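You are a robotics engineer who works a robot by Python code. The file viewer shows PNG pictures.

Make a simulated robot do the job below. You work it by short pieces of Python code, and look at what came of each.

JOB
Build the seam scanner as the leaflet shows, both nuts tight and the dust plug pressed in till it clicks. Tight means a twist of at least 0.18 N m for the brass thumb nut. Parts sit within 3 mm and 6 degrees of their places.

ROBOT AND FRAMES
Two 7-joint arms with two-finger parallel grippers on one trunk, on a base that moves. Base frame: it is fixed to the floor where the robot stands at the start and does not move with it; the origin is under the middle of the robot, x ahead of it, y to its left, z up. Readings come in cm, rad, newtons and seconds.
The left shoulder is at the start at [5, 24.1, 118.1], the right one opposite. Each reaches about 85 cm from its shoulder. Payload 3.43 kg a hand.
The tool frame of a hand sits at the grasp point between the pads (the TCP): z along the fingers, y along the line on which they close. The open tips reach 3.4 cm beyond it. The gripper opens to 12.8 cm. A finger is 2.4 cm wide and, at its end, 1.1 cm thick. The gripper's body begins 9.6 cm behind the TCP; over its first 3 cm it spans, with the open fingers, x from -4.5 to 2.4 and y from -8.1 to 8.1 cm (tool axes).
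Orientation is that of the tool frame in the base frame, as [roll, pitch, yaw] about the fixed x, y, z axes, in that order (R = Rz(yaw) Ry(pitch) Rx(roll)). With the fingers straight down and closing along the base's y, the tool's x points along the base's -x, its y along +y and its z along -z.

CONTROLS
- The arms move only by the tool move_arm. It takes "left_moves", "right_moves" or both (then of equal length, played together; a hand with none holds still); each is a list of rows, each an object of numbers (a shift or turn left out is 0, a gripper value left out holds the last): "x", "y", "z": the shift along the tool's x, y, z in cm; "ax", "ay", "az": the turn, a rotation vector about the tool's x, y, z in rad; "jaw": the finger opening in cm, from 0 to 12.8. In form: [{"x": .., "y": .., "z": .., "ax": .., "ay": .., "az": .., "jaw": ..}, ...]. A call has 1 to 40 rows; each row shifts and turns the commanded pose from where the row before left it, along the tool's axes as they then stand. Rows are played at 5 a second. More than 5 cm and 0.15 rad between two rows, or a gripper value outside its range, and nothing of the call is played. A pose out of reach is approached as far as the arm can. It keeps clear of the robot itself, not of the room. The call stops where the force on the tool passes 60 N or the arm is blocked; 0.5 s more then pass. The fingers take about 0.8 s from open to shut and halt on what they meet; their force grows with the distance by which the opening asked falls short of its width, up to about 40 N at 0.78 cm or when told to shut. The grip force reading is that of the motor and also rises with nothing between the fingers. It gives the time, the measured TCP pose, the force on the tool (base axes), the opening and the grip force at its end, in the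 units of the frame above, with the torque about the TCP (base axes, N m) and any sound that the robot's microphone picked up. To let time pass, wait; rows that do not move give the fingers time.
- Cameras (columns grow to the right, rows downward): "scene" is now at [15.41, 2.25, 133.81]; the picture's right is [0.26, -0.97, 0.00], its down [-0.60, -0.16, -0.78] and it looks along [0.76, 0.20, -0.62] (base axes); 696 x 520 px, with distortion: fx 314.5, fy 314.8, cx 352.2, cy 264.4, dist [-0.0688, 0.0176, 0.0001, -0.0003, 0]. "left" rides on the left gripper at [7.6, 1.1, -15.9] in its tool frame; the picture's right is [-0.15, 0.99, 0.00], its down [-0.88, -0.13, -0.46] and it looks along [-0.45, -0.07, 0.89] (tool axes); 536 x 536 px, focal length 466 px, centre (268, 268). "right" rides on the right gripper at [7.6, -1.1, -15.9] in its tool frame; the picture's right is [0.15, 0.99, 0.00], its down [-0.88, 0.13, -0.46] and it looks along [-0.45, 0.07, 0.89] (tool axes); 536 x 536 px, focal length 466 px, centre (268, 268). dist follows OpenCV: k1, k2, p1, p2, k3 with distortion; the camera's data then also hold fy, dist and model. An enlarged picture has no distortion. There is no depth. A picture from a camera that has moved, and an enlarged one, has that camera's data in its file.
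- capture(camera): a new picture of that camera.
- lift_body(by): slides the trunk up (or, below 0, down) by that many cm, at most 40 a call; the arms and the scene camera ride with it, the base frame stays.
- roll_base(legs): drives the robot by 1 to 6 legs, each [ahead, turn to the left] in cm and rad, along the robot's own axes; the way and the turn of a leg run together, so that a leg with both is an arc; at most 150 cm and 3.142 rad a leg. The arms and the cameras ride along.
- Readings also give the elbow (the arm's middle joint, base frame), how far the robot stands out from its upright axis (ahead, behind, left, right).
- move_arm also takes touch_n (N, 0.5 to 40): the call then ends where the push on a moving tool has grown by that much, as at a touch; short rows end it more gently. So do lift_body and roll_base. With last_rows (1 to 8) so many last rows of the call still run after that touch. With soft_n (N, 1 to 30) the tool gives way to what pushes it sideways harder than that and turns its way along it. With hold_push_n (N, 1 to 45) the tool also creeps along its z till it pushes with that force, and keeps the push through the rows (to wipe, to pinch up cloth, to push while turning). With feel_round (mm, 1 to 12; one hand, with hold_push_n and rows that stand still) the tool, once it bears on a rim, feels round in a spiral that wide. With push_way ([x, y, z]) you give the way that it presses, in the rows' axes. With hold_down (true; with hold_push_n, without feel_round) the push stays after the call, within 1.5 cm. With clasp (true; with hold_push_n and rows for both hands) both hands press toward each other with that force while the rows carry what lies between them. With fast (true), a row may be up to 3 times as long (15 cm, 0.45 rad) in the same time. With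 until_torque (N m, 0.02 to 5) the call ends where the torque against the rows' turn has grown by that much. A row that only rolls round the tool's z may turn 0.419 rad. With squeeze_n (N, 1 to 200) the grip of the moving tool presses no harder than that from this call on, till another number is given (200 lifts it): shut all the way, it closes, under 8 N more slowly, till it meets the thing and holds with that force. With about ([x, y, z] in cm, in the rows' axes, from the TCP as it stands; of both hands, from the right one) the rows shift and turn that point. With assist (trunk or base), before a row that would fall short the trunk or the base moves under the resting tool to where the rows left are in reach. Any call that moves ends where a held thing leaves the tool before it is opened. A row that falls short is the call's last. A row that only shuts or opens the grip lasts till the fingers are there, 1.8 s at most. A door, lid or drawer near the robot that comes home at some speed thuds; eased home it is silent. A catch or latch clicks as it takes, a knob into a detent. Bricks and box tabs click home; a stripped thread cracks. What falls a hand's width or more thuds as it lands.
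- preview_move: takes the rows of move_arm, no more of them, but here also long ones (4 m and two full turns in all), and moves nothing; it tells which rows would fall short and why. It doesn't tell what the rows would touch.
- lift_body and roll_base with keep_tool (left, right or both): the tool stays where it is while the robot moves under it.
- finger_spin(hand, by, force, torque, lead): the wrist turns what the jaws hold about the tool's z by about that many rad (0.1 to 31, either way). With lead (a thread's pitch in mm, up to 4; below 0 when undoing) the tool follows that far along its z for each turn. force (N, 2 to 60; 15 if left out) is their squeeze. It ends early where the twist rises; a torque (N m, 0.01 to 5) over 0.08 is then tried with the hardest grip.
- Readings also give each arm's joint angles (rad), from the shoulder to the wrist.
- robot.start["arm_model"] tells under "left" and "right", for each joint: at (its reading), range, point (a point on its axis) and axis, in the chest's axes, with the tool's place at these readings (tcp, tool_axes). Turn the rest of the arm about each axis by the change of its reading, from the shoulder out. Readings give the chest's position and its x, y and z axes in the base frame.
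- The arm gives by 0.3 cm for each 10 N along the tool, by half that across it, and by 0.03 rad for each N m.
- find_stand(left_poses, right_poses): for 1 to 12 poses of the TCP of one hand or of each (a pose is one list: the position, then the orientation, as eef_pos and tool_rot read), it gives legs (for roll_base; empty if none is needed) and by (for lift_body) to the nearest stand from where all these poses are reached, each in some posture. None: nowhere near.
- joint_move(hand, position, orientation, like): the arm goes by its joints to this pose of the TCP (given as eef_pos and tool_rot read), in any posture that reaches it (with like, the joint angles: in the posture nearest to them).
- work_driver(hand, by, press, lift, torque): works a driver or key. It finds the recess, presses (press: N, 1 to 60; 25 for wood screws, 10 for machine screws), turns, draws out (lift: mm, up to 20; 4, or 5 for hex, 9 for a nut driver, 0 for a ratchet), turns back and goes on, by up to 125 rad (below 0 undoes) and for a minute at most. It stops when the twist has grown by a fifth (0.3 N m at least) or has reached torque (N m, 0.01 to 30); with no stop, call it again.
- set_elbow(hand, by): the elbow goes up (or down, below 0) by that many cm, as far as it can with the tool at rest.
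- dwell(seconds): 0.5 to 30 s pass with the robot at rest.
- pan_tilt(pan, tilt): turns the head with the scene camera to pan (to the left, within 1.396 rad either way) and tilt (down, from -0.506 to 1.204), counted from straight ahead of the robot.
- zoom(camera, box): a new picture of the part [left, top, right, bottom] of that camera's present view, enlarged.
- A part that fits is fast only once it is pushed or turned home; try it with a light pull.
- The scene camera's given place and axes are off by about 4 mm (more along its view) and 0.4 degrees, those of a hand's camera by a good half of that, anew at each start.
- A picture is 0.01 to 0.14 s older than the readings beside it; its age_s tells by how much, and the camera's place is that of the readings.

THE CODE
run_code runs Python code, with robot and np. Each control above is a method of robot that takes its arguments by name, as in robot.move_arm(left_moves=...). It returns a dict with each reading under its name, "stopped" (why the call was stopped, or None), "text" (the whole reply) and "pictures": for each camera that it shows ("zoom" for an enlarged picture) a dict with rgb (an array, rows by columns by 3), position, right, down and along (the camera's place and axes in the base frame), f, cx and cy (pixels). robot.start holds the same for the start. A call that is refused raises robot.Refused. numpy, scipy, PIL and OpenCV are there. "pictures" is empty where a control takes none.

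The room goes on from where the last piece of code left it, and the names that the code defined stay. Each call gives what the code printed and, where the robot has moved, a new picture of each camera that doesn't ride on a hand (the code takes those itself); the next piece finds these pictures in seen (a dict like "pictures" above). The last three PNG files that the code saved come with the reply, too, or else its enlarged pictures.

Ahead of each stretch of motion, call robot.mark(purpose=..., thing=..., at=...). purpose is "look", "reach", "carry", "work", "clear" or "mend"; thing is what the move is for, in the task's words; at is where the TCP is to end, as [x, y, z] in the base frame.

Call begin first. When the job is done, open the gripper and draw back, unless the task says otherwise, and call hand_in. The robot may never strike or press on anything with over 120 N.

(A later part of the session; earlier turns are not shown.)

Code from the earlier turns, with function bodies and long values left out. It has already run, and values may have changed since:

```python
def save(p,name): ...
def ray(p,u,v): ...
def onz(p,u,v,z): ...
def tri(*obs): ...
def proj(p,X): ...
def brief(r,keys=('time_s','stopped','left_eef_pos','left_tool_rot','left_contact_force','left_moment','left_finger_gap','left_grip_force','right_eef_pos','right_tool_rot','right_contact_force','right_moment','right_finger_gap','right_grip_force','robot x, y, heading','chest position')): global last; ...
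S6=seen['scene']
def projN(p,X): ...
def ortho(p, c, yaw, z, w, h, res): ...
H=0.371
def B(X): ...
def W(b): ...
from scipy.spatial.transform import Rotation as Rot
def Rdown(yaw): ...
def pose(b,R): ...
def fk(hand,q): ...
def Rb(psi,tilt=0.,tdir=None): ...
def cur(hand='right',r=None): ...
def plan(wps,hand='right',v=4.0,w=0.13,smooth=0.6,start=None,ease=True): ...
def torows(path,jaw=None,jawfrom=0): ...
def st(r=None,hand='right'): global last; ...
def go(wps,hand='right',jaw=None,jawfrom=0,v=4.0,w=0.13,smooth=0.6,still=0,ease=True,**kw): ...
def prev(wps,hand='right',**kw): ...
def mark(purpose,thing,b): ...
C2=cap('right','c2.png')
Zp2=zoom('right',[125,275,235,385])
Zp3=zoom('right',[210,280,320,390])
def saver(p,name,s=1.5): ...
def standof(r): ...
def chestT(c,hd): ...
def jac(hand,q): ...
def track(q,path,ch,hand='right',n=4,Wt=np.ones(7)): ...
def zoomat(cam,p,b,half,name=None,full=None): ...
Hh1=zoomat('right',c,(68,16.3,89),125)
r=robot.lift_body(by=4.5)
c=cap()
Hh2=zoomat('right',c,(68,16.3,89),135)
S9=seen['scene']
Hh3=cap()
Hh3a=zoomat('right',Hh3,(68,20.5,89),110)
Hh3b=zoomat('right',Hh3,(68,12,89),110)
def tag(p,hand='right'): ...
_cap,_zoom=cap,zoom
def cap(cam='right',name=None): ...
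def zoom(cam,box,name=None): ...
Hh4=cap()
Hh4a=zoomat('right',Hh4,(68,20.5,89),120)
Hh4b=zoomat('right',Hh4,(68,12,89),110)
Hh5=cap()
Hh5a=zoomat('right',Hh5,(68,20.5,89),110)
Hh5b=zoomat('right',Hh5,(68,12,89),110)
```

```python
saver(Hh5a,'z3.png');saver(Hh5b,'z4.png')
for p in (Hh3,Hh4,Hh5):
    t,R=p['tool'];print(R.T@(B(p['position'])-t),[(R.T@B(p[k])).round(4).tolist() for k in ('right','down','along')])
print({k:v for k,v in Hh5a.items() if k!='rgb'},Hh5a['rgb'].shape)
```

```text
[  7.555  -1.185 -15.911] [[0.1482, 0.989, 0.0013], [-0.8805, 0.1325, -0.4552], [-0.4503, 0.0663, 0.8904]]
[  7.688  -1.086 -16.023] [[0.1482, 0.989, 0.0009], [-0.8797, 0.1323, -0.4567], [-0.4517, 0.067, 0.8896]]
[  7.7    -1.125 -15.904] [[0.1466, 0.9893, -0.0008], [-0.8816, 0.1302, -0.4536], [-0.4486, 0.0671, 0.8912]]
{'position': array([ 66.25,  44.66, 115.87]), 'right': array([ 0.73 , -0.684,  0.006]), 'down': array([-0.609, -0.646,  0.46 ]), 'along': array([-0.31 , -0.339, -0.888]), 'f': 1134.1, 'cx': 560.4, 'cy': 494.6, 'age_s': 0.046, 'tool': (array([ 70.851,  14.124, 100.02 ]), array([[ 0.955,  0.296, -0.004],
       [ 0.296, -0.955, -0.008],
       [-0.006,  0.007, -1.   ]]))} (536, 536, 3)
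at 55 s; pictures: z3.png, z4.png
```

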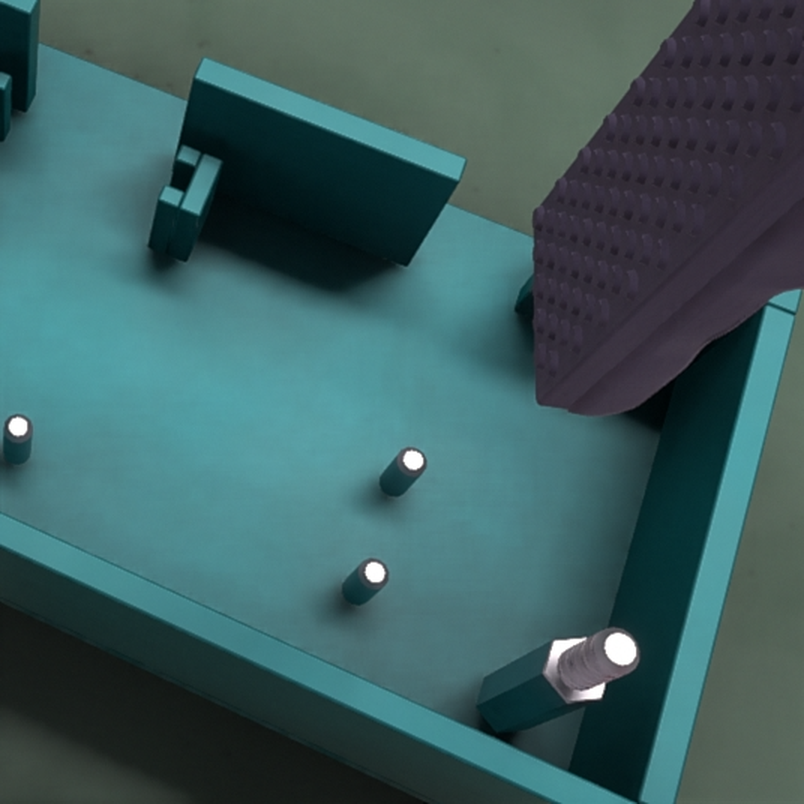

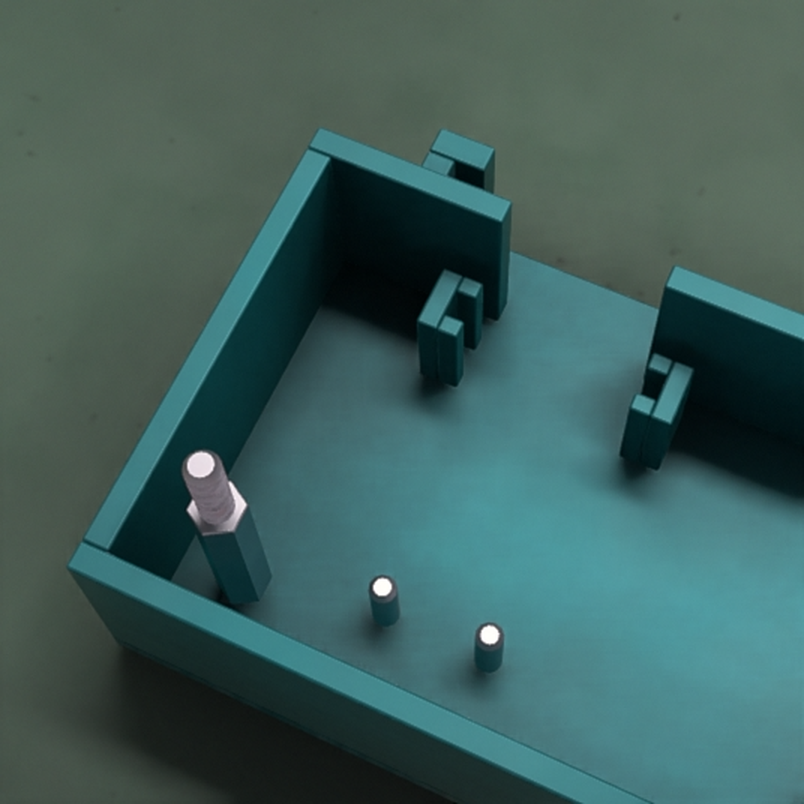

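```python
from scipy.optimize import least_squares
def unr(x,y,s=1.5): return 536-(x+.5)/s,536-(y+.5)/s
CT0=np.array([7.6,-1.14,-15.92]);CR0=Rot.from_matrix(np.array([[0.148,0.989,0],[-0.8806,0.1317,-0.4552],[-0.4502,0.0672,0.8904]]).T).as_matrix()
def campose(p): return B(p['position']),Rot.from_matrix(np.array([B(p[k]) for k in ('right','down','along')]).T).as_matrix()
def toolest(p):
    c,Rc=campose(p);R=Rc@CR0.T;t=c-R@CT0
    if 'tool' in p:
        t2,R2=p['tool'];R=Rot.from_matrix(np.array([R,R2])).mean().as_matrix();t=(c-R@CT0+t2)/2
    return t,R
views=[
 [(Hh1,dict(L1=(255,400),L2=(241,449),R1=(475,405),R2=(546,407),sR=(647,283),cFL=(10,492),cFR=(721,520),cBR=(698,296),wRf=(566,515),wLf=(160,499),gLf=(127,544)))],
 [(Hh2,dict(L1=(241,543),L2=(247,609),R1=(463,544),R2=(534,546),sL=(149,416),sR=(660,434),cBL=(84,404),cBR=(682,425),cFL=(75,717),wLf=(227,720),gLf=(205,777)))],
 [(Hh3a,dict(sL=(122,323),L1=(366,332),L2=(424,434),R1=(669,134),R2=(762,78),cBL=(8,313),wLf=(488,707),gLb=(481,771))),
  (Hh3b,dict(sR=(439,146),R1=(223,405),R2=(316,348),cBR=(444,73),cFR=(777,474),fRb=(514,535),fRf=(533,563),fLb=(348,645),fLf=(368,676),wRf=(588,602),gRb=(651,617),gRf=(671,638)))],
 [(Hh4a,dict(L1=(290,600),L2=(410,589),R1=(255,235),R2=(249,132),wLf=(711,626),gLb=(752,659),gLf=(784,657))),
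  (Hh4b,dict(R1=(282,597),R2=(275,484),sR=(220,247),cBR=(116,216),cFR=(628,177),fRb=(548,412),fRf=(579,409),fLb=(576,602),fLf=(607,599),wRf=(663,374),gRb=(692,337),gRf=(717,335)))],
 [(Hh5a,dict(L1=(374,571),L2=(413,459),sL=(620,648),R1=(17,425))),
  (Hh5b,dict(sR=(201,465),R2=(382,586),R1=(489,634),cBR=(67,567),cFR=(320,128),fRf=(476,297),fRb=(463,323),fLf=(647,367),fLb=(636,394),wRf=(511,203),gRb=(486,171),gRf=(495,150)))],
]
def bundle(views,sig,verbose=True,extra=None):
    names=sorted({n for v in views for p,d in v for n in d})
    X0=[]
    for n in names: X0.append(B(tri(*[(p,*unr(*d[n])) for v in views for p,d in v if n in d])[0]))
    T=[toolest(v[0][0]) for v in views];nv=len(views)
    def unpack(x):
        ct=CT0+x[:3];cr=Rot.from_rotvec(x[3:6]).as_matrix()@CR0
        TT=[(T[i][0]+x[7+6*i:10+6*i],Rot.from_rotvec(x[10+6*i:13+6*i]).as_matrix()@T[i][1]) for i in range(nv)]
        return ct,cr,x[6],TT,dict(zip(names,x[7+6*nv:].reshape(-1,3)))
    def res(x,det=False):
        ct,cr,fs,TT,P=unpack(x);o=[x[:3]/0.2,x[3:6]/0.004,[fs/1e-4]];D=[]
        for i,v in enumerate(views):
            o+=[x[7+6*i:10+6*i]/sig[i],x[10+6*i:13+6*i]/(sig[i]/50)]
            t,R=TT[i];c=t+R@ct;Rc=R@cr
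            for p,d in v:
                for n,uv in d.items():
                    y=Rc.T@(P[n]-c);e=np.array([p['cx'],p['cy']])+p['f']*(1+fs)*y[:2]/y[2]-unr(*uv);o.append(e/0.7);D.append((i,n,e))
        if extra: o.append(extra(P))
        return D if det else np.concatenate(o)
    s=least_squares(res,np.r_[np.zeros(7+6*nv),np.ravel(X0)],x_scale='jac')
    C=np.linalg.inv(s.jac.T@s.jac);sd=np.sqrt(np.diag(C))
    if verbose:
        print('cam',s.x[:3],s.x[3:6]*57.3,'sd',sd[:3],sd[3:6]*57.3,'cost',s.cost)
        for i in range(nv): print(i,s.x[7+6*i:10+6*i],s.x[10+6*i:13+6*i]*1000)
        D=res(s.x,True);print('rms',np.sqrt(np.mean([e@e for _,_,e in D])),[(i,n,e.round(1)) for i,n,e in D if e@e>2.5])
    return unpack(s.x)
CT,CR,fs,TT,HP=bundle(views,[0.2,0.06,0.04,0.04,0.04])
for n in HP: print(n,HP[n])
```

```text
cam [-0.173  0.135  0.147] [-0.507 -0.202  0.061] sd [0.073 0.068 0.142] [0.101 0.121 0.189] cost 28.906714425004857
0 [ 0.092 -0.194  0.13 ] [-3.677 -1.093 -4.783]
1 [ 0.022  0.046 -0.013] [ 0.569 -0.253  1.073]
2 [-0.014  0.025  0.012] [ 0.162  0.119 -0.509]
3 [-0.028 -0.048 -0.021] [-0.207 -0.003 -0.249]
4 [0.028 0.011 0.01 ] [ 0.032 -0.022  0.515]
rms 0.5051853705787788 []
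L1 [70.137 20.685 87.508]
L2 [68.13  20.652 87.518]
R1 [70.449 14.49  87.525]
R2 [70.484 12.498 87.543]
cBL [72.549 25.201 89.964]
cBR [72.946  8.272 89.93 ]
cFL [63.583 25.03  90.031]
cFR [64.004  8.127 89.937]
fLb [65.619 15.093 88.219]
fLf [65.06  15.073 88.176]
fRb [65.684 11.752 88.257]
fRf [65.135 11.759 88.293]
gLb [63.116 22.082 89.477]
gLf [62.642 22.086 89.523]
gRb [63.288 11.078 89.502]
gRf [62.863 11.06  89.558]
sL [70.793 23.515 91.647]
sR [71.041  9.926 91.698]
wLf [63.746 21.587 89.895]
wRf [63.943 11.874 89.905]
at 55 s; pictures: none, as the robot has not moved
```

```python
def lev(P):
    o=[]
    for g in (('L1','L2','R1','R2'),('cBL','cBR','cFL','cFR','wLf','wRf'),('sL','sR'),('fLb','fLf','fRb','fRf'),('gLb','gLf','gRb','gRf')):
        z=np.array([P[n][2] for n in g]);o+=list((z-z.mean())/0.015)
    return np.array(o)
CT,CR,fs,TT,HP=bundle(views,[0.2,0.06,0.04,0.04,0.04],extra=lev)
for n in HP: print(n,HP[n])
def cal(p,T=None):
    """calibrated copy of a hand picture, in bench axes (T=(0,I): tool axes)"""
    t,R=T or toolest(p);q=dict(p);Rc=R@CR
    q.update(position=t+R@CT,right=Rc[:,0],down=Rc[:,1],along=Rc[:,2]);return q
I0=(np.zeros(3),np.eye(3))
c=cal(C2)
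print('back edge',onz(c,535,224,85.45),onz(c,470,256,85.45),onz(c,400,300,85.45),onz(cal(Hh2),*unr(670,29),85.45),onz(cal(Zp3),*unr(0,418),85.45),onz(cal(Zp3),*unr(320,228),85.45))
print('base z',tri((cal(Hh1,TT[0]),*unr(707,666)),(cal(Hh3b,TT[2]),*unr(755,597))))
for n,p,uv,z in [('laser',Zp3,(163,563),87),('laser',Zp3,(347,596),87),('lasertop',Zp3,(168,400),90.2),('lasertop',Zp3,(357,430),90.2),('filt',Zp3,(515,617),87),('wintab',Zp3,(495,140),91),('nut1',Zp2,(181,315),88.8),('nut2',Zp2,(192,118),88.8),('cam',Zp2,(358,665),87),('cam',Zp2,(380,443),90.2),('plug',Zp2,(595,395),87)]:
    print(n,onz(cal(p),*unr(*uv),z))
for uv in ((181,481),(202,410),(640,541),(637,465)): print(onz(cal(Hh3,I0),*unr(*uv),3.4))
```

```text
cam [-0.215  0.145  0.169] [-0.492 -0.116  0.088] sd [0.067 0.067 0.141] [0.099 0.098 0.182] cost 33.86947951143146
0 [ 0.086 -0.191  0.108] [-3.625 -1.805 -4.704]
1 [ 0.025  0.047 -0.006] [ 0.773 -0.187  0.791]
2 [-0.014  0.025  0.01 ] [ 0.233  0.115 -0.772]
3 [-0.029 -0.048 -0.024] [-0.188  0.001 -0.159]
4 [0.028 0.01  0.013] [0.11  0.007 0.819]
rms 0.5519967090362169 []
L1 [70.136 20.684 87.482]
L2 [68.131 20.652 87.485]
R1 [70.447 14.489 87.485]
R2 [70.483 12.494 87.489]
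cBL [72.58  25.204 89.887]
cBR [72.941  8.268 89.886]
cFL [63.667 25.049 89.89 ]
cFR [64.001  8.126 89.889]
fLb [65.619 15.096 88.195]
fLf [65.065 15.083 88.19 ]
fRb [65.68  11.748 88.198]
fRf [65.127 11.746 88.203]
gLb [63.122 22.082 89.49 ]
gLf [62.645 22.086 89.493]
gRb [63.291 11.087 89.487]
gRf [62.858 11.054 89.495]
sL [70.792 23.507 91.644]
sR [71.037  9.921 91.653]
wLf [63.748 21.586 89.881]
wRf [63.943 11.878 89.881]
back edge [100.298  -2.279  85.45 ] [99.876 -9.577 85.45 ] [101.04  -21.215  85.45 ] [100.525  -1.537  85.45 ] [ 99.015 -35.532  85.45 ] [ 99.486 -48.366  85.45 ]
base z (array([62.904,  8.119, 85.931]), [0.0, 0.0])
laser [ 91.09  -30.001  87.   ]
laser [ 87.786 -31.033  87.   ]
lasertop [ 91.127 -30.059  90.2  ]
lasertop [ 87.875 -31.164  90.2  ]
filt [ 84.998 -32.252  87.   ]
wintab [ 92.12  -43.034  91.   ]
nut1 [ 84.46 -42.3   88.8 ]
nut2 [ 89.03  -52.189  88.8  ]
cam [ 77.036 -34.683  87.   ]
cam [ 78.039 -36.68   90.2  ]
plug [ 77.647 -48.084  87.   ]
[1.147 6.601 3.4  ]
[-1.192  6.633  3.4  ]
[ 1.029 -6.622  3.4  ]
[-1.263 -6.553  3.4  ]
at 55 s; pictures: none, as the robot has not moved
```

```python
RL=Rb(-162,10,18)
go([((81,0,101),Rb(-162,5,18)),((86,-22,101),RL)])
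P1=cap('right','z1.png');P1a=zoomat('right',P1,(83,-22.5,88),170,'z2.png')
```

```text
t=57.5 stop=None right p=[ 86.2  -22.06 101.  ] psi=-161.95 z=[ 0.165  0.062 -0.984] F=[ 0.3 -0.3 -0.9] M=[0.02 0.02 0.  ] gap=12.8 grip=0.1
   q= [ 111.  103. -103.   94.  -99.   88.   31.] elbow [ 61.3 -45.3 120.5] chest [ 14.7 -16.2 122.8] head 58.4
   >> ["right joints allow a turn about the tool's z of: [2.443, -3.491]"]
at 57 s; pictures: scene, z1.png, z2.png
```

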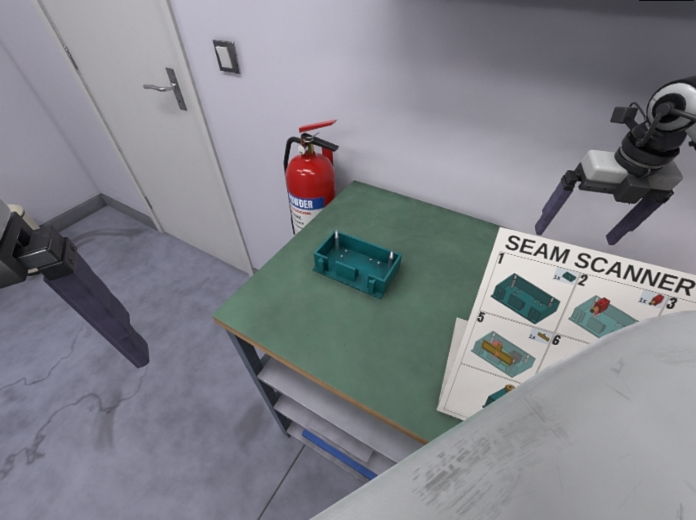

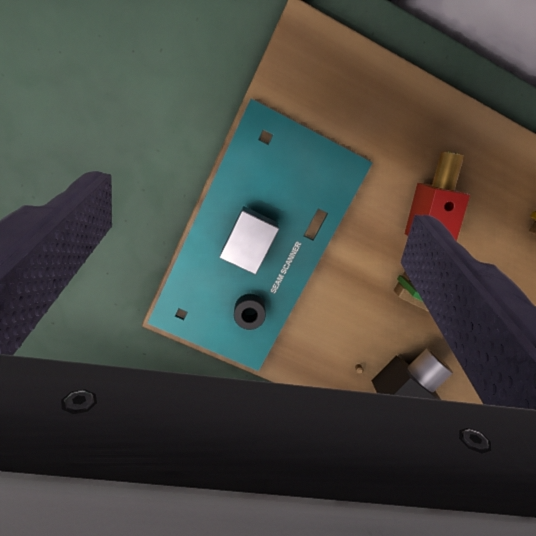

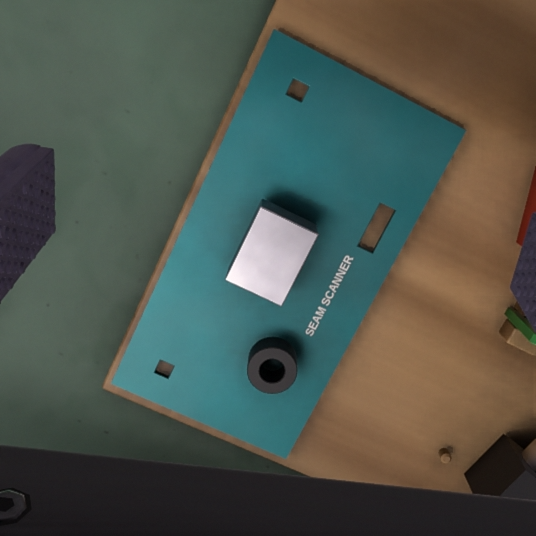

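```python
P1b=zoom('right',[340,120,536,316])
r=robot.set_elbow(hand='right',by=10);st(r)
go([((88.5,-31.7,99.5),RL)])
P2=cap('right','z1.png');P2a=zoomat('right',P2,(89.2,-31.4,90),70,'z2.png');save(P1b,'z3.png')
```

```text
t=59.8 stop=None right p=[ 86.27 -22.04 100.97] psi=-161.95 z=[ 0.167  0.059 -0.984] F=[-0.9  0.   0.5] M=[-0.   -0.03 -0.04] gap=12.8 grip=0.1
   q= [ 36. 109. -50.  94. -81.  68.  31.] elbow [ 61.3 -43.6 130.2] chest [ 14.8 -16.3 122.7] head 58.4
t=61.2 stop=None right p=[ 88.25 -31.71  99.7 ] psi=-161.84 z=[ 0.171  0.056 -0.984] F=[-0.3  0.1 -0.5] M=[ 0.02 -0.02  0.01] gap=12.8 grip=0.0
   q= [ 40. 116. -65.  87. -71.  61.  13.] elbow [ 58.5 -45.9 132.5] chest [ 14.8 -16.3 122.7] head 58.4
   >> ["right joints allow a turn about the tool's z of: [4.014, -3.142]"]
at 61 s; pictures: scene, z1.png, z2.png, z3.png
```

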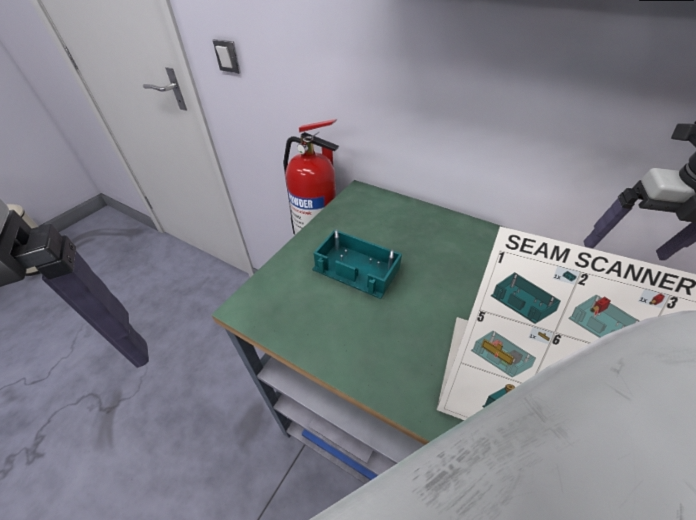

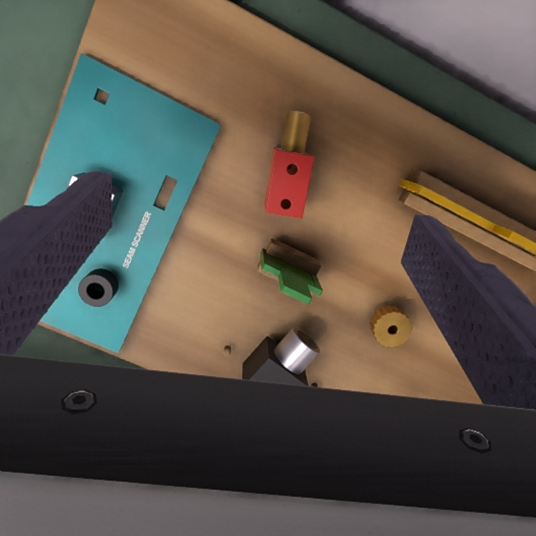

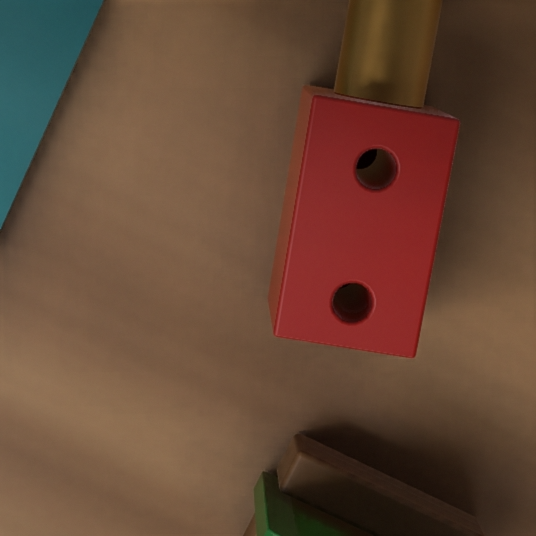

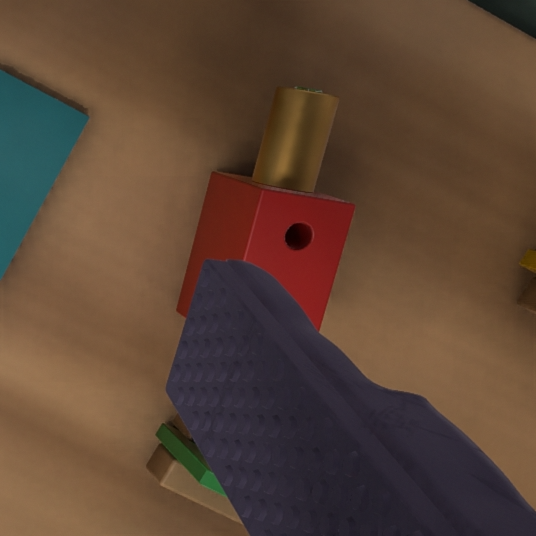

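```python
P2b=zoom('right',[220,220,410,410],'z1.png');P2c=zoom('right',[350,165,536,351],'z2.png');P2d=zoom('right',[0,40,320,360],'z3.png')
a,b,c=cal(P2a),cal(P1b),cal(Zp3)
print('hole f',tri((a,376.5,168.5),(b,299.5,236.5),(c,*unr(231,381))))
print('hole b',tri((a,353,303),(c,*unr(337,400))))
print('c FL top',tri((a,314,95),(b,262,190),(c,*unr(168,400))))
print('c FR top',tri((a,459,119),(b,355,205),(c,*unr(203,352))))
print('c BL top',tri((a,276,336),(c,*unr(357,430))))
print('c BR top',tri((a,415,358),(c,*unr(389,382))))
print('c FL bot',tri((a,303,87),(b,212,171),(c,*unr(163,563))))
print('c BL bot',tri((a,268,298),(b,177,311),(c,*unr(347,596))))
```

```text
hole f (array([ 91.211, -32.532,  89.713]), [0.132, 0.113, 0.197])
hole b (array([ 89.276, -33.051,  89.692]), [0.162, 0.162])
c FL top (array([ 91.727, -31.244,  89.637]), [0.114, 0.111, 0.178])
c FR top (array([ 92.368, -33.3  ,  89.675]), [0.119, 0.104, 0.187])
c BL top (array([ 88.318, -32.224,  89.696]), [0.165, 0.165])
c BR top (array([ 88.939, -34.285,  89.712]), [0.159, 0.159])
c FL bot (array([ 91.723, -31.239,  86.323]), [0.145, 0.1, 0.181])
c BL bot (array([ 88.327, -32.266,  86.361]), [0.116, 0.117, 0.18])
at 61 s; pictures: z1.png, z2.png, z3.png
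```

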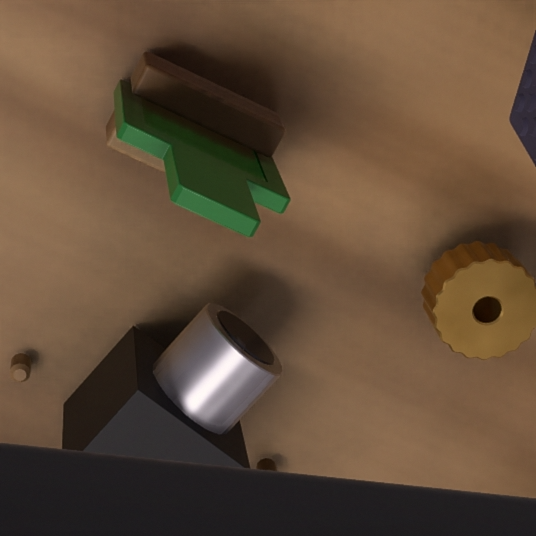

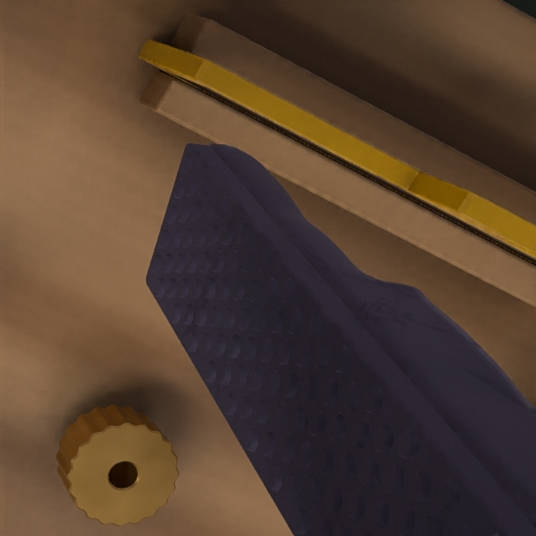

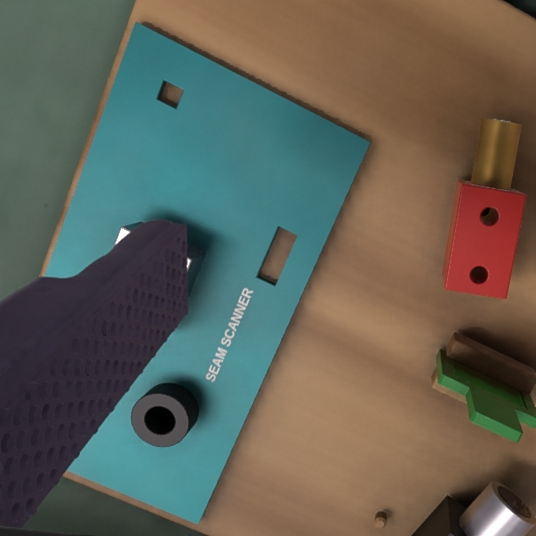

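```python
print('hole f',tri((a,376.5,168.5),(b,299.5,236.5)))
print('c FL top',tri((a,314,95),(b,262,190)))
print('c FR top',tri((a,459,119),(b,355,205)))
print('c FL bot',tri((a,303,87),(b,212,171)))
print('c BL bot',tri((a,268,298),(b,177,311)))
l1,l2=cal(P1a),cal(P2d)
for n,u,v in [('BR',(277,31),(137,24)),('FR',(465,130),(371,144)),('FL',(288,458),(201,522)),('sock',(272,370),(159,419))]:
    print(n,tri((l1,*u),(l2,*v)))
for z in (89.7,90.0,90.3):
    hf,hb=onz(a,376.5,168.5,z),onz(a,353,303,z)
    cs=np.array([onz(a,*uv,z) for uv in ((314,95),(459,119),(415,358),(276,336))])
    d=(cs[0]+cs[1]-cs[2]-cs[3])/2
    print(z,hf,hb,np.linalg.norm(hf-hb),cs.mean(0),np.linalg.norm(d),np.linalg.norm(cs[0]-cs[1]),np.degrees(np.arctan2(d[1],d[0])),np.degrees(np.arctan2(*(hf-hb)[1::-1])), np.linalg.norm(onz(a,354,168,z)-onz(a,399,168,z)))
```

```text
hole f (array([ 91.141, -32.502,  90.074]), [0.047, 0.047])
c FL top (array([ 91.658, -31.224,  89.993]), [0.037, 0.037])
c FR top (array([ 92.289, -33.273,  89.982]), [0.039, 0.039])
c FL bot (array([ 91.651, -31.225,  86.692]), [0.066, 0.066])
c BL bot (array([ 88.304, -32.222,  86.811]), [0.036, 0.036])
BR (array([ 91.454, -19.101,  87.234]), [0.055, 0.055])
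FR (array([ 91.426, -27.813,  86.705]), [0.081, 0.081])
FL (array([ 74.646, -27.781,  86.999]), [0.019, 0.019])
sock (array([ 78.921, -24.908,  88.515]), [0.043, 0.043])
89.7 [ 91.08  -32.556  89.7  ] [ 89.144 -33.148  89.7  ] 2.023984760277123 [ 90.214 -32.82   89.7  ] 3.600237024864608 2.166048801439146 17.22257845538178 17.007228880533514 0.6680443484200157
90.0 [ 91.092 -32.521  90.   ] [ 89.178 -33.106  90.   ] 2.001342917818066 [ 90.236 -32.782  90.   ] 3.559962018287435 2.141817721895792 17.22257845538178 17.007228880533443 0.6605710930924741
90.3 [ 91.104 -32.486  90.3  ] [ 89.212 -33.065  90.3  ] 1.9787010753590095 [ 90.258 -32.744  90.3  ] 3.519687011710278 2.117586642352438 17.22257845538182 17.007228880533372 0.6530978377649451
at 61 s; pictures: none, as the robot has not moved
```

```python
def dirv(deg): return np.array([np.cos(np.radians(deg)),np.sin(np.radians(deg)),0])
print('window end',onz(cal(P2c),195,70,90.3))
RL=Rb(17.2-180,10,17.2)
tip=np.array([90.24,-32.78,88.2])+0.93*dirv(17.2);G=tip-3.4*RL[:,2];print(G)
mark('reach','laser',G)
go([(G+[0,0,4.5],RL),(G,RL)],jaw=4.2,v=1.5)
c=cap();z=zoom('right',[190,130,370,310],'z1.png')
```

```text
window end [ 93.231 -39.395  90.3  ]
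[ 90.564 -32.68   91.548]
t=63.3 stop=None right p=[ 90.63 -32.81  91.32] psi=-163.04 z=[ 0.162  0.05  -0.986] F=[-0.3 -0.2 -1. ] M=[-0.02 -0.    0.01] gap=4.2 grip=0.0
   q= [ 38. 105. -72.  76. -69.  52.   9.] elbow [ 62.  -43.9 128.1] chest [ 14.7 -16.3 122.7] head 58.4
   >> ["right joints allow a turn about the tool's z of: [4.014, -3.142]"]
at 63 s; pictures: scene, z1.png
```

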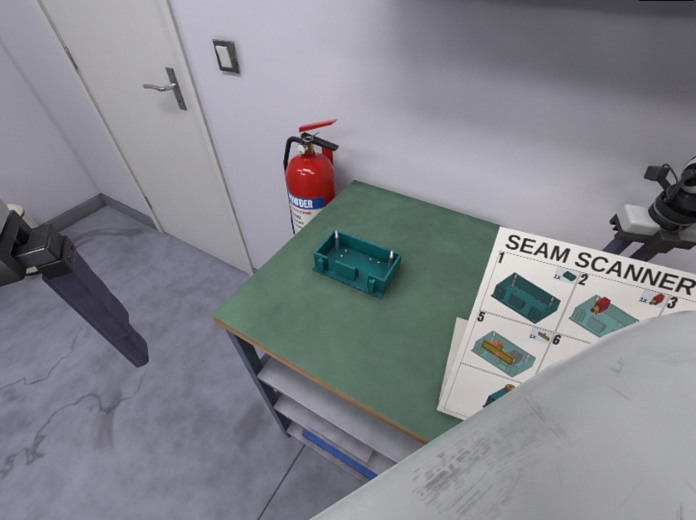

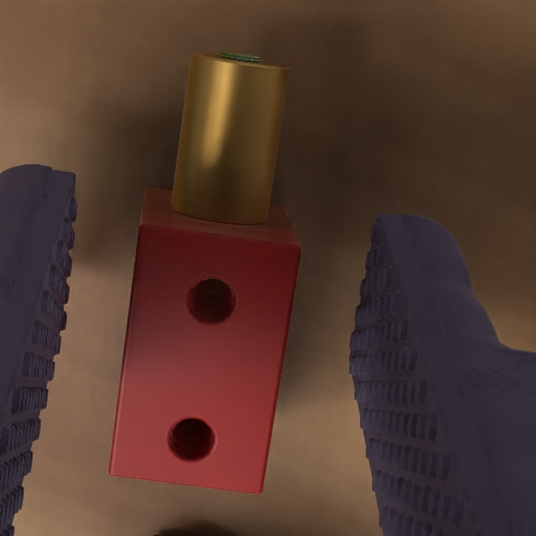

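```python
def pnp(obs,t0,R0,prior=None):
    """obs: list of (picture, model point, (u,v)); pose of the model in tool axes"""
    cs=[cal(p,I0) for p,_,_ in obs]
    def res(x):
        R=Rot.from_rotvec(x[3:]).as_matrix()@R0;t=t0+x[:3]
        o=[proj(c,t+R@np.array(X))-np.array(uv) for c,(p,X,uv) in zip(cs,obs)]
        if prior: o+=[x[:3]/prior[0],x[3:]/prior[1]]
        return np.concatenate(o)
    s=least_squares(res,np.zeros(6));x=s.x
    e=s.fun[:2*len(obs)].reshape(-1,2);print('   pnp px',np.linalg.norm(e,axis=1).round(1))
    return t0+x[:3],Rot.from_rotvec(x[3:]).as_matrix()@R0
def Rz(d): return Rot.from_euler('z',np.radians(d)).as_matrix()
t,R=toolest(z)
# laser model: origin top centre, x toward barrel
hl,hw=1.78,1.07
LM=dict(hf=(0.9,0,0),hb=(-1.1,0,0),FL=(hl,hw,0),FR=(hl,-hw,0),BL=(-hl,hw,0),BR=(-hl,-hw,0),bFL=(hl,hw,-3.3),bFR=(hl,-hw,-3.3))
d=dict(hf=(212,301),hb=(191.5,440),FL=(138,224),FR=(302,244),BL=(108,476),BR=(263,494),bFL=(145,188),bFR=(285,206))
tl,Rl=pnp([(z,LM[k],d[k]) for k in d],R.T@(np.array([90.24,-32.78,90])-t),R.T@Rz(17.2))
print(tl,Rl,t+R@tl,Rot.from_matrix(R@Rl).as_euler('xyz',degrees=True), tl+Rl@[0.9,0,-1])
```

```text
pnp px [2.  0.7 1.4 1.6 1.6 1.6 1.4 1.3]
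[-0.586 -0.082  1.206] [[ 0.985 -0.006  0.175]
 [-0.006 -1.    -0.002]
 [ 0.175  0.001 -0.985]] [ 90.329 -32.851  90.039] [-0.035  0.44  17.248] [ 0.126 -0.085  2.348]
at 63 s; pictures: none, as the robot has not moved
```

```python
r=robot.move_arm(right_moves=[{'y':-0.07,'z':-0.1},{'jaw':0.0},{}],squeeze_n=30);st(r)
assert 1.7<r['right_finger_gap']<2.4
HY=1.15  # housing yaw
RLh=Rb(HY,10,HY+180)
p,_=cur()
mark('carry','laser',(68.7,20.66,90.8))
wp=[(p+[0,0.3,5],RL),((86,-20,99),Rb(-140,10,30)),((80,0,100),Rb(-75,10,105)),((69.5,20,98.5),RLh)]
pa=plan(wp,w=0.14)
ch=chestT((14.75,-16.2,122.7),58.4)
for (p_,R_),(q,e,w_,err) in list(zip(pa,track(last['right_joint angles'],pa,ch)))[::3]: print(p_.round(),np.degrees(q).round(),e.round(),round(err,2),(p_+R_@[10.8,-1,-17]).round(1),(p_+R_@[2.4,8.1,-12]).round(1),(p_+R_@[2.4,-8.1,-12]).round(1))
r=prev(wp,w=0.14)
```

```text
t=64.7 stop=None right p=[ 90.69 -32.71  91.43] psi=-163.04 z=[ 0.162  0.05  -0.986] F=[-0.4  0.1  0.1] M=[ 0.01 -0.    0.06] gap=2.12 grip=27.2
   q= [ 38. 106. -72.  76. -70.  52.  10.] elbow [ 62.  -43.6 128.1] chest [ 14.8 -16.3 122.7] head 58.4
   >> ['left_mean force: [-0.07, 0.35, 0.42]', 'right_mean force: [0.37, 0.17, -0.37]', "right joints allow a turn about the tool's z of: [4.014, -3.142]"]
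[ 91. -33.  91.] [ 38. 106. -73.  76. -69.  52.   9.] [ 62. -44. 128.] 0.0 [ 97.8 -29.5 110. ] [ 93.4 -40.4 103.7] [ 88.6 -24.9 103.7]
[ 90. -30.  97.] [ 38. 110. -64.  83. -73.  59.  11.] [ 61. -44. 130.] 0.0 [ 96.4 -25.9 115.4] [ 92.9 -37.1 109.1] [ 86.9 -22.1 109. ]
[ 86. -20.  99.] [ 37. 105. -51.  94. -82.  67.   9.] [ 62. -43. 129.] 0.0 [ 90.7 -13.4 117.5] [ 91.3 -25.3 111.4] [ 80.6 -13.1 110.9]
[ 84. -12.  99.] [ 39.  95. -43.  94. -87.  77.  -6.] [ 65. -40. 124.] 0.0 [ 85.8  -4.7 117.9] [ 91.  -15.4 111.8] [ 76.3  -8.5 111.5]
[ 82.  -5. 100.] [ 46.  79. -38.  90. -94.  89. -23.] [ 67. -35. 119.] 0.0 [ 80.7   2.6 118.3] [ 89.6  -5.2 112. ] [ 73.4  -4.6 111.9]
[ 79.   2. 100.] [ 55.  65. -41.  83. -99.  98. -42.] [ 68. -28. 116.] 0.0 [ 75.4   8.4 118.5] [ 86.6   4.9 112.1] [ 71.5  -1.  112.1]
[76.  8. 99.] [  62.   54.  -45.   77. -102.  102.  -61.] [ 68. -22. 115.] 0.0 [ 69.8  12.5 118. ] [ 81.5  13.7 111.7] [ 70.    2.3 111.7]
[73. 14. 99.] [  69.   42.  -51.   66. -105.  104.  -82.] [ 67. -15. 115.] 0.0 [ 65.2  15.9 117.6] [ 75.5  21.5 111.2] [ 69.4   6.5 111.2]
[70. 19. 99.] [  75.   29.  -56.   51. -108.  104. -103.] [ 64.  -9. 117.] 0.0 [ 62.1  18.5 117.2] [ 69.8  27.4 110.8] [ 69.4  11.2 110.8]
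every row is in reach
at 65 s; pictures: scene
```

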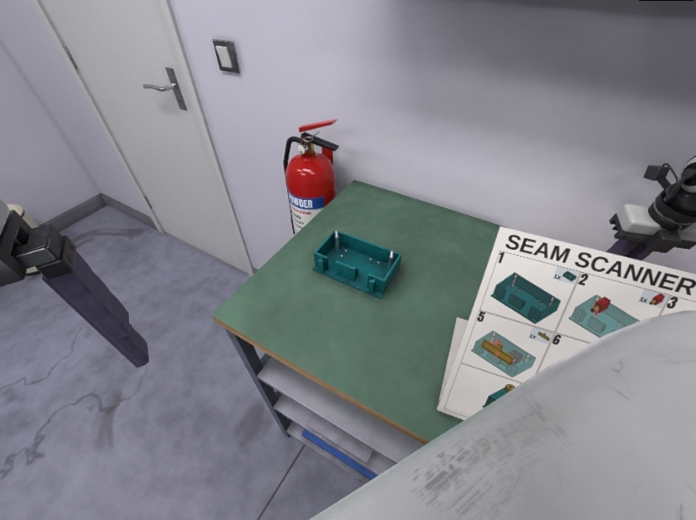

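```python
LA,LB=np.array([62.5,-8,112.]),np.array([67.7,-50,112.])
LP=np.array([ (LA*(1-s)+LB*s)*(1-t)+t*(np.array([47.2,-9.7,86])*(1-s)+s*np.array([52.5,-51,86])) for s in np.linspace(0,1,43) for t in np.linspace(0,1,12)])
def segd(a,b,P=LP):
    d=b-a;t=np.clip((P-a)@d/(d@d),0,1);return np.linalg.norm(P-a-t[:,None]*d,axis=1).min()
def clear(q,ch):
    c,Rc=ch;p,R,pts,ax=fk('right',q);pts=pts@Rc.T+c;p=Rc@p+c;R=Rc@R
    return np.array([segd(pts[1],pts[3])-5,segd(pts[3],pts[3]+1e-3)-6.5,segd(pts[3],pts[5])-4.3,min(segd(p+R@[-1,-6,-13],p+R@[-1,6,-13])-4,segd(p+R@[8,-1,-17],p+R@[0,0,-19])-3.2,segd(p+R@[0,0,-23.6],p+R@[0,0,-14])-5.5)])
def sim(wp,q=None,start=None,every=3,**kw):
    ch=chestT(B(last['chest position']),np.degrees(last['robot x, y, heading'][2]-H))
    pa=plan(wp,start=start,**kw);o=track(last['right_joint angles'] if q is None else q,pa,ch)
    cl=np.array([clear(x[0],ch) for x in o])
    wall=max(max((p+R@v)[0] for v in ([10.8,1.2,-17],[10.8,-3.4,-17],[2.4,8.1,-11],[2.4,-8.1,-11],[-4.5,8.1,-11],[-4.5,-8.1,-11])) for p,R in pa)
    print('rows',len(pa)-1,'clear',cl.min(0).round(1),'wall',round(wall,1),'elbow z',round(min(x[1][2] for x in o),1),round(max(x[1][2] for x in o),1),'err',round(max(x[3] for x in o),2),'qend',np.degrees(o[-1][0]).round())
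    return o[-1][0],pa[-1]
def selfmove(q,pose,ch,q1):
    q=np.array(q,float)
    for i in range(400):
        J=jac('right',q)[3];n=np.linalg.svd(J)[2][-1];d=q1-q[0]
        if abs(d)<0.01: break
        q+=n*np.sign(n[0]*d)*min(0.03,abs(d/n[0]));q=track(q,[pose],ch,n=1)[0][0]
    return q
p,_=cur();up=(p+[0,0.5,6],RL)
qa,_=sim([up])
for q1 in (80,90,100):
    qb=selfmove(qa,up,ch,np.radians(q1));print(q1,'elbow',track(qb,[up],ch)[0][1],track(qa,[up],ch)[0][1])
    qe,pe=sim(wp[1:]+[((68.7,20.66,90.8),None)],q=qb,start=up,w=0.14)
    for nm,b_,R_ in [('cam',(79,-38,91.5),Rb(-197)),('nut2',(90,-54,90.8),Rb(-100)),('plug',(78.5,-49.5,92),Rb(-150))]:
        print('    ',nm,end=' ');sim([((70,19,99),None),((82,-5,99),Rb(-100)),(np.array(b_)+[0,0,7],R_),(b_,None)],q=qe,start=pe)
qe,pe=sim(wp[1:],q=qb,start=up,w=0.14)
for q1 in (110,130):
    qt=selfmove(qe,pe,ch,np.radians(q1))
    for s in np.linspace(0,1,7):
        q=qa*(1-s)+qt*s;p_,R_,pts,_=fk('right',q);print((ch[1]@p_+ch[0]).round(1),(ch[1]@R_)[:,2].round(2),(ch[1]@pts[3]+ch[0]).round(1),clear(q,ch).round(1))
```

```text
rows 4 clear [12.  10.5  7.8 15.7] wall 98.5 elbow z 128.3 130.3 err 0.0 qend [ 39. 110. -65.  79. -70.  60.  10.]
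80 elbow [ 59.899 -46.48  124.037] [ 60.53  -44.447 130.354]
rows 25 clear [ 0.6 -0.9  1.3  8.7] wall 98.4 elbow z 117.6 124.0 err 0.0 qend [  79.   28.  -84.   45.  -88.   87. -107.]
     cam rows 33 clear [ 0.6 -0.9  1.3  5.7] wall 90.7 elbow z 117.6 124.4 err 0.0 qend [  85.  122. -102.   96.  -89.   73.   49.]
     nut2 rows 32 clear [ 0.6 -0.9  1.3  9. ] wall 98.4 elbow z 117.6 123.7 err 0.0 qend [  99.   99. -130.   26.  -63.   76.  -98.]
     plug rows 31 clear [ 0.6 -0.9  1.3  3.8] wall 90.1 elbow z 117.6 124.5 err 0.0 qend [  89.  130. -103.   84.  -88.   77.  -18.]
90 elbow [ 59.816 -46.604 122.574] [ 60.53  -44.447 130.354]
rows 25 clear [1.7 0.2 2.4 8.7] wall 98.4 elbow z 118.6 122.8 err 0.0 qend [  82.   28.  -91.   45.  -82.   84. -107.]
     cam rows 33 clear [1.7 0.2 1.3 5.7] wall 90.7 elbow z 118.6 123.1 err 0.0 qend [  95.  123. -105.   96.  -94.   79.   49.]
     nut2 rows 32 clear [1.7 0.2 2.4 9. ] wall 98.4 elbow z 118.6 123.1 err 0.0 qend [ 109.  100. -130.   26.  -73.   78.  -97.]
     plug rows 31 clear [1.7 0.2 0.8 3.8] wall 90.1 elbow z 118.6 123.1 err 0.0 qend [  98.  131. -103.   84.  -95.   83.  -18.]
100 elbow [ 59.753 -46.607 121.078] [ 60.53  -44.447 130.354]
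rows 25 clear [2.7 1.2 3.4 8.7] wall 98.4 elbow z 119.6 124.1 err 0.0 qend [  84.   28.  -98.   45.  -76.   82. -107.]
     cam rows 33 clear [2.7 1.2 0.  5.7] wall 90.7 elbow z 117.8 124.5 err 0.0 qend [ 105.  125. -108.   96.  -99.   85.   48.]
     nut2 rows 32 clear [2.7 1.2 2.  9. ] wall 98.4 elbow z 119.3 124.5 err 0.0 qend [ 119.  102. -129.   26.  -83.   80.  -96.]
     plug rows 31 clear [ 2.7  1.2 -0.2  3.8] wall 90.1 elbow z 116.8 124.5 err 0.0 qend [ 106.  133. -102.   84. -101.   89.  -19.]
rows 23 clear [5.6 4.1 4.6 8.7] wall 98.4 elbow z 121.0 124.1 err 0.0 qend [  92.   31.  -97.   48.  -75.   89. -105.]
[ 90.7 -32.1  97.5] [ 0.17  0.05 -0.98] [ 60.6 -44.4 130.3] [14.4 12.9 10.9 16.7]
[ 85.4 -22.9  87.7] [-0.09  0.2  -0.98] [ 64.1 -41.3 123.6] [ 6.9  5.4  4.9 16.6]
[ 79.6 -12.   82.8] [-0.3   0.26 -0.92] [ 66.9 -35.1 119.3] [ 2.4  0.9  2.4 16.3]
[74.5 -1.8 82.2] [-0.44  0.22 -0.87] [ 68.5 -27.1 118.1] [ 1.6  0.7  2.8 14.9]
[71.   6.7 84.8] [-0.46  0.13 -0.88] [ 68.3 -18.7 120.2] [ 3.5  2.8  4.8 14.7]
[69.6 13.8 90.2] [-0.37  0.04 -0.93] [ 65.9 -11.2 124.8] [ 7.6  6.7  7.6 16.7]
[69.5 20.  98.5] [-0.17 -0.   -0.98] [ 61.1  -5.7 131. ] [13.4 12.7 14.4 20.4]
[ 90.7 -32.1  97.5] [ 0.17  0.05 -0.98] [ 60.6 -44.4 130.3] [14.4 12.9 10.9 16.7]
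[ 82.1 -21.8  85. ] [-0.19  0.23 -0.95] [ 64.5 -40.6 122.7] [ 5.9  4.4  3.6 16.3]
[ 73.4 -10.7  79.5] [-0.47  0.26 -0.85] [ 67.4 -33.1 118.1] [ 1.3 -0.1  1.3 15. ]
[67.2 -1.7 78.9] [-0.61  0.17 -0.78] [ 68.5 -23.8 117.4] [ 1.   0.2  2.2 13. ]
[65.   5.5 81.4] [-0.6   0.05 -0.8 ] [ 67.2 -14.5 120.4] [ 3.7  2.8  3.7 13.4]
[66.5 12.4 87.5] [-0.45 -0.03 -0.89] [ 63.2  -6.9 126.2] [ 9.   7.7  8.  16.3]
[69.5 20.  98.5] [-0.17 -0.   -0.98] [ 56.5  -1.9 133. ] [16.3 16.2 17.3 20.4]
at 65 s; pictures: none, as the robot has not moved
```

```python
for zc in (102,105):
  wp2=[((87,-22,zc-1),Rb(-145,10,30)),((80,0,zc),Rb(-75,10,105)),((70,19,zc-2),RLh)]
  for q1 in (39,55,70,85):
    qb=selfmove(qa,up,ch,np.radians(q1));print(zc,q1,end=' ')
    qe,pe=sim(wp2,q=qb,start=up,w=0.14)
wp2=[((87,-22,102),Rb(-145,10,30)),((82,-3,103),Rb(-90,10,90))]
qe,pe=sim(wp2,q=qa,start=up,w=0.14);print(track(qe,[pe],ch)[0][1])
for q1 in (100,115,130):
    qb=selfmove(qe,pe,ch,np.radians(q1));print(q1,track(qb,[pe],ch)[0][1],end=' ')
    sim([((69.5,20,98.5),RLh),((68.7,20.66,90.8),None)],q=qb,start=pe)
print(B(onz(S6,260,55,135)),B(onz(S6,505,59,135)),B(onz(S6,272,56,134)),B(onz(S6,482,60,134)))
```

```text
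102 39 rows 24 clear [-1.1 -1.7  0.5  9.1] wall 98.4 elbow z 115.1 130.5 err 0.0 qend [  76.   29.  -54.   51. -108.  107. -106.]
102 55 rows 24 clear [1.1 0.3 2.5 9.1] wall 98.4 elbow z 117.5 127.8 err 0.0 qend [  80.   31.  -64.   51. -100.  103. -105.]
102 70 rows 24 clear [3.1 2.1 4.3 9.1] wall 98.4 elbow z 119.8 125.5 err 0.0 qend [  84.   32.  -74.   51.  -92.   99. -104.]
102 85 rows 24 clear [5.1 3.8 6.  9.1] wall 98.4 elbow z 122.0 123.3 err 0.0 qend [  88.   33.  -85.   51.  -84.   95. -104.]
105 39 rows 24 clear [-0.6 -1.3  0.9  9.9] wall 98.4 elbow z 115.6 130.9 err 0.0 qend [  78.   28.  -52.   50. -110.  110. -105.]
105 55 rows 24 clear [1.7 0.9 3.1 9.9] wall 98.4 elbow z 118.1 127.9 err 0.0 qend [  82.   30.  -61.   50. -102.  107. -104.]
105 70 rows 24 clear [3.7 2.9 5.1 9.9] wall 98.4 elbow z 120.4 125.5 err 0.0 qend [  86.   32.  -71.   50.  -94.  103. -104.]
105 85 rows 24 clear [5.7 4.4 6.3 9.9] wall 98.4 elbow z 122.7 123.3 err 0.0 qend [  90.   32.  -81.   50.  -86.   99. -104.]
rows 12 clear [ 0.6 -0.8  1.4 10.1] wall 98.4 elbow z 117.3 130.6 err 0.0 qend [ 51.  72. -33.  85. -99.  99. -25.]
[ 67.61  -31.959 117.367]
100 [ 67.664 -33.423 123.915] rows 17 clear [2.3 0.8 3.  9.5] wall 90.1 elbow z 119.2 124.2 err 0.0 qend [  83.   28.  -95.   45.  -78.   83. -107.]
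115 [ 67.548 -33.451 125.51 ] rows 17 clear [4.1 2.6 4.8 9.5] wall 90.1 elbow z 121.0 126.8 err 0.0 qend [  88.   27. -108.   45.  -68.   79. -108.]
130 [ 67.319 -33.299 127.613] rows 17 clear [5.6 4.2 6.3 9.5] wall 90.1 elbow z 122.6 129.5 err 0.0 qend [  92.   25. -118.   45.  -59.   75. -110.]
[ 14.34    5.912 135.   ] [ 14.433   3.98  135.   ] [ -6.028   3.643 134.   ] [ -7.444  14.727 134.   ]
at 65 s; pictures: none, as the robot has not moved
```

```python
p,_=cur()
go([(p+[0,0.3,6],RL),((87,-22,102),Rb(-150,10,30))],v=3)
r=robot.set_elbow(hand='right',by=119.8-last['right_elbow'][2]);st(r)
wp=[((80,0,102),Rb(-80,10,100)),((69.5,20.5,99),RLh)]
sim(wp+[((68.7,20.66,90.8),None)],w=0.14)
zl=zoom('right',[190,130,370,310],'z1.png')
```

```text
t=66.7 stop=None right p=[ 86.73 -21.94 101.91] psi=-150.09 z=[ 0.148  0.087 -0.985] F=[ 1.1 -0.3 -1.4] M=[-0.01 -0.02 -0.05] gap=2.12 grip=27.2
   q= [ 39. 108. -50.  91. -79.  71.  17.] elbow [ 61.  -43.9 129.7] chest [ 14.8 -16.2 122.7] head 58.4
   >> ["right joints allow a turn about the tool's z of: [3.665, -3.316]"]
t=69.1 stop=None right p=[ 86.73 -21.93 101.88] psi=-150.03 z=[ 0.153  0.083 -0.985] F=[-0.9  0.   0. ] M=[-0.01  0.    0.02] gap=2.12 grip=26.7
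   q= [ 115.  102. -105.   92.  -98.   90.   17.] elbow [ 61.6 -44.3 120.1] chest [ 14.7 -16.2 122.8] head 58.4
rows 23 clear [3.8 2.3 4.5 8.8] wall 93.9 elbow z 120.2 126.3 err 0.0 qend [  87.   28. -105.   45.  -70.   79. -108.]
at 69 s; pictures: scene, z1.png
```

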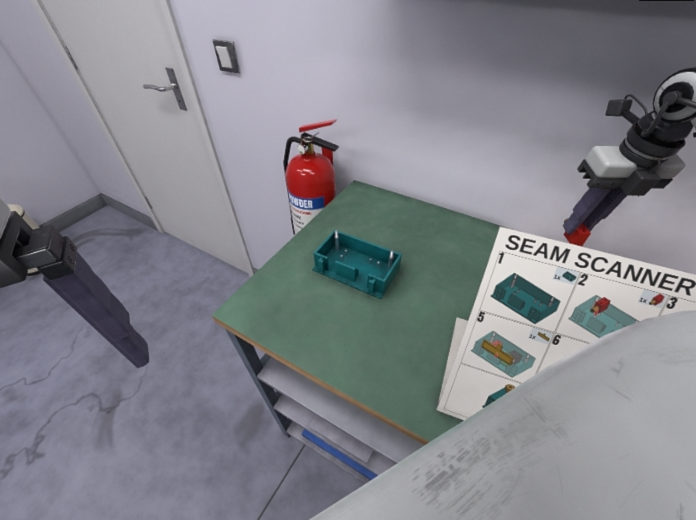

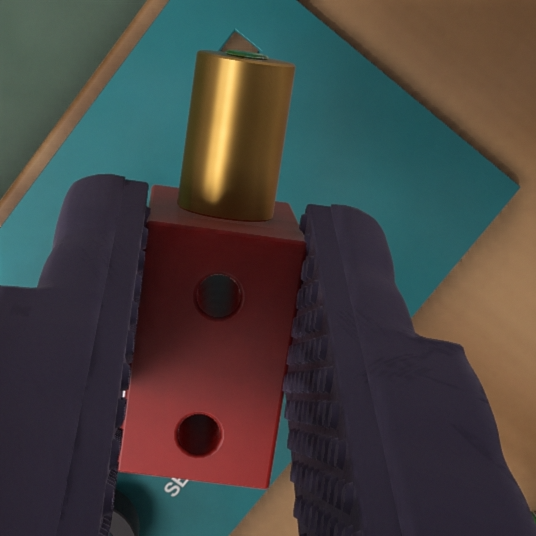

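```python
d=dict(hf=(219,297),hb=(199.5,435.5),FL=(146,221),FR=(306,240),BR=(270,489),bFL=(151,185),bFR=(289,204))
tl,Rl=pnp([(zl,LM[k],d[k]) for k in d],tl,Rl,prior=(0.2,0.004));print(tl,Rl)
def toolfor(tp,Rp,pos,Rw,pt=(0,0,0)):
    """tool pose that puts model point pt at pos with model rotation Rw"""
    R=Rw@Rp.T;return np.array(pos,float)-R@(tp+Rp@np.array(pt,float)),R
mid=(HP['L1']+HP['L2'])/2
T1=toolfor(tl,Rl,[mid[0],mid[1],92.3],Rz(180+HY),(-0.1,0,-3.3));print(T1)
go([((80,0,102),Rb(-80,10,100)),(T1[0]+[0.5,-1,2.5],T1[1]),T1],w=0.14)
c=cap();Q1a=zoomat('right',c,(68,21,89),125);Q1b=zoomat('right',c,(68,12,89),125)
saver(Q1a,'z1.png');saver(Q1b,'z2.png')
```

```text
pnp px [1.7 0.2 0.6 1.1 1.3 1.1 1.1]
[-0.589  0.016  1.37 ] [[ 0.984 -0.011  0.176]
 [-0.011 -1.    -0.   ]
 [ 0.176 -0.002 -0.984]]
(array([68.695, 20.647, 97.052]), array([[-0.984, -0.009, -0.176],
       [-0.009,  1.   , -0.002],
       [ 0.176, -0.   , -0.984]]))
t=73.9 stop=None right p=[68.71 20.63 97.17] psi=0.61 z=[-0.176  0.002 -0.984] F=[-0.2  0.2 -0.5] M=[-0.01  0.03 -0.01] gap=2.12 grip=27.3
   q= [  94.   29. -105.   49.  -69.   85. -105.] elbow [ 64.4  -8.  123.9] chest [ 14.7 -16.1 122.5] head 58.4
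   >> ["right joints allow a turn about the tool's z of: [4.887, -1.047]"]
at 74 s; pictures: scene, z1.png, z2.png
```

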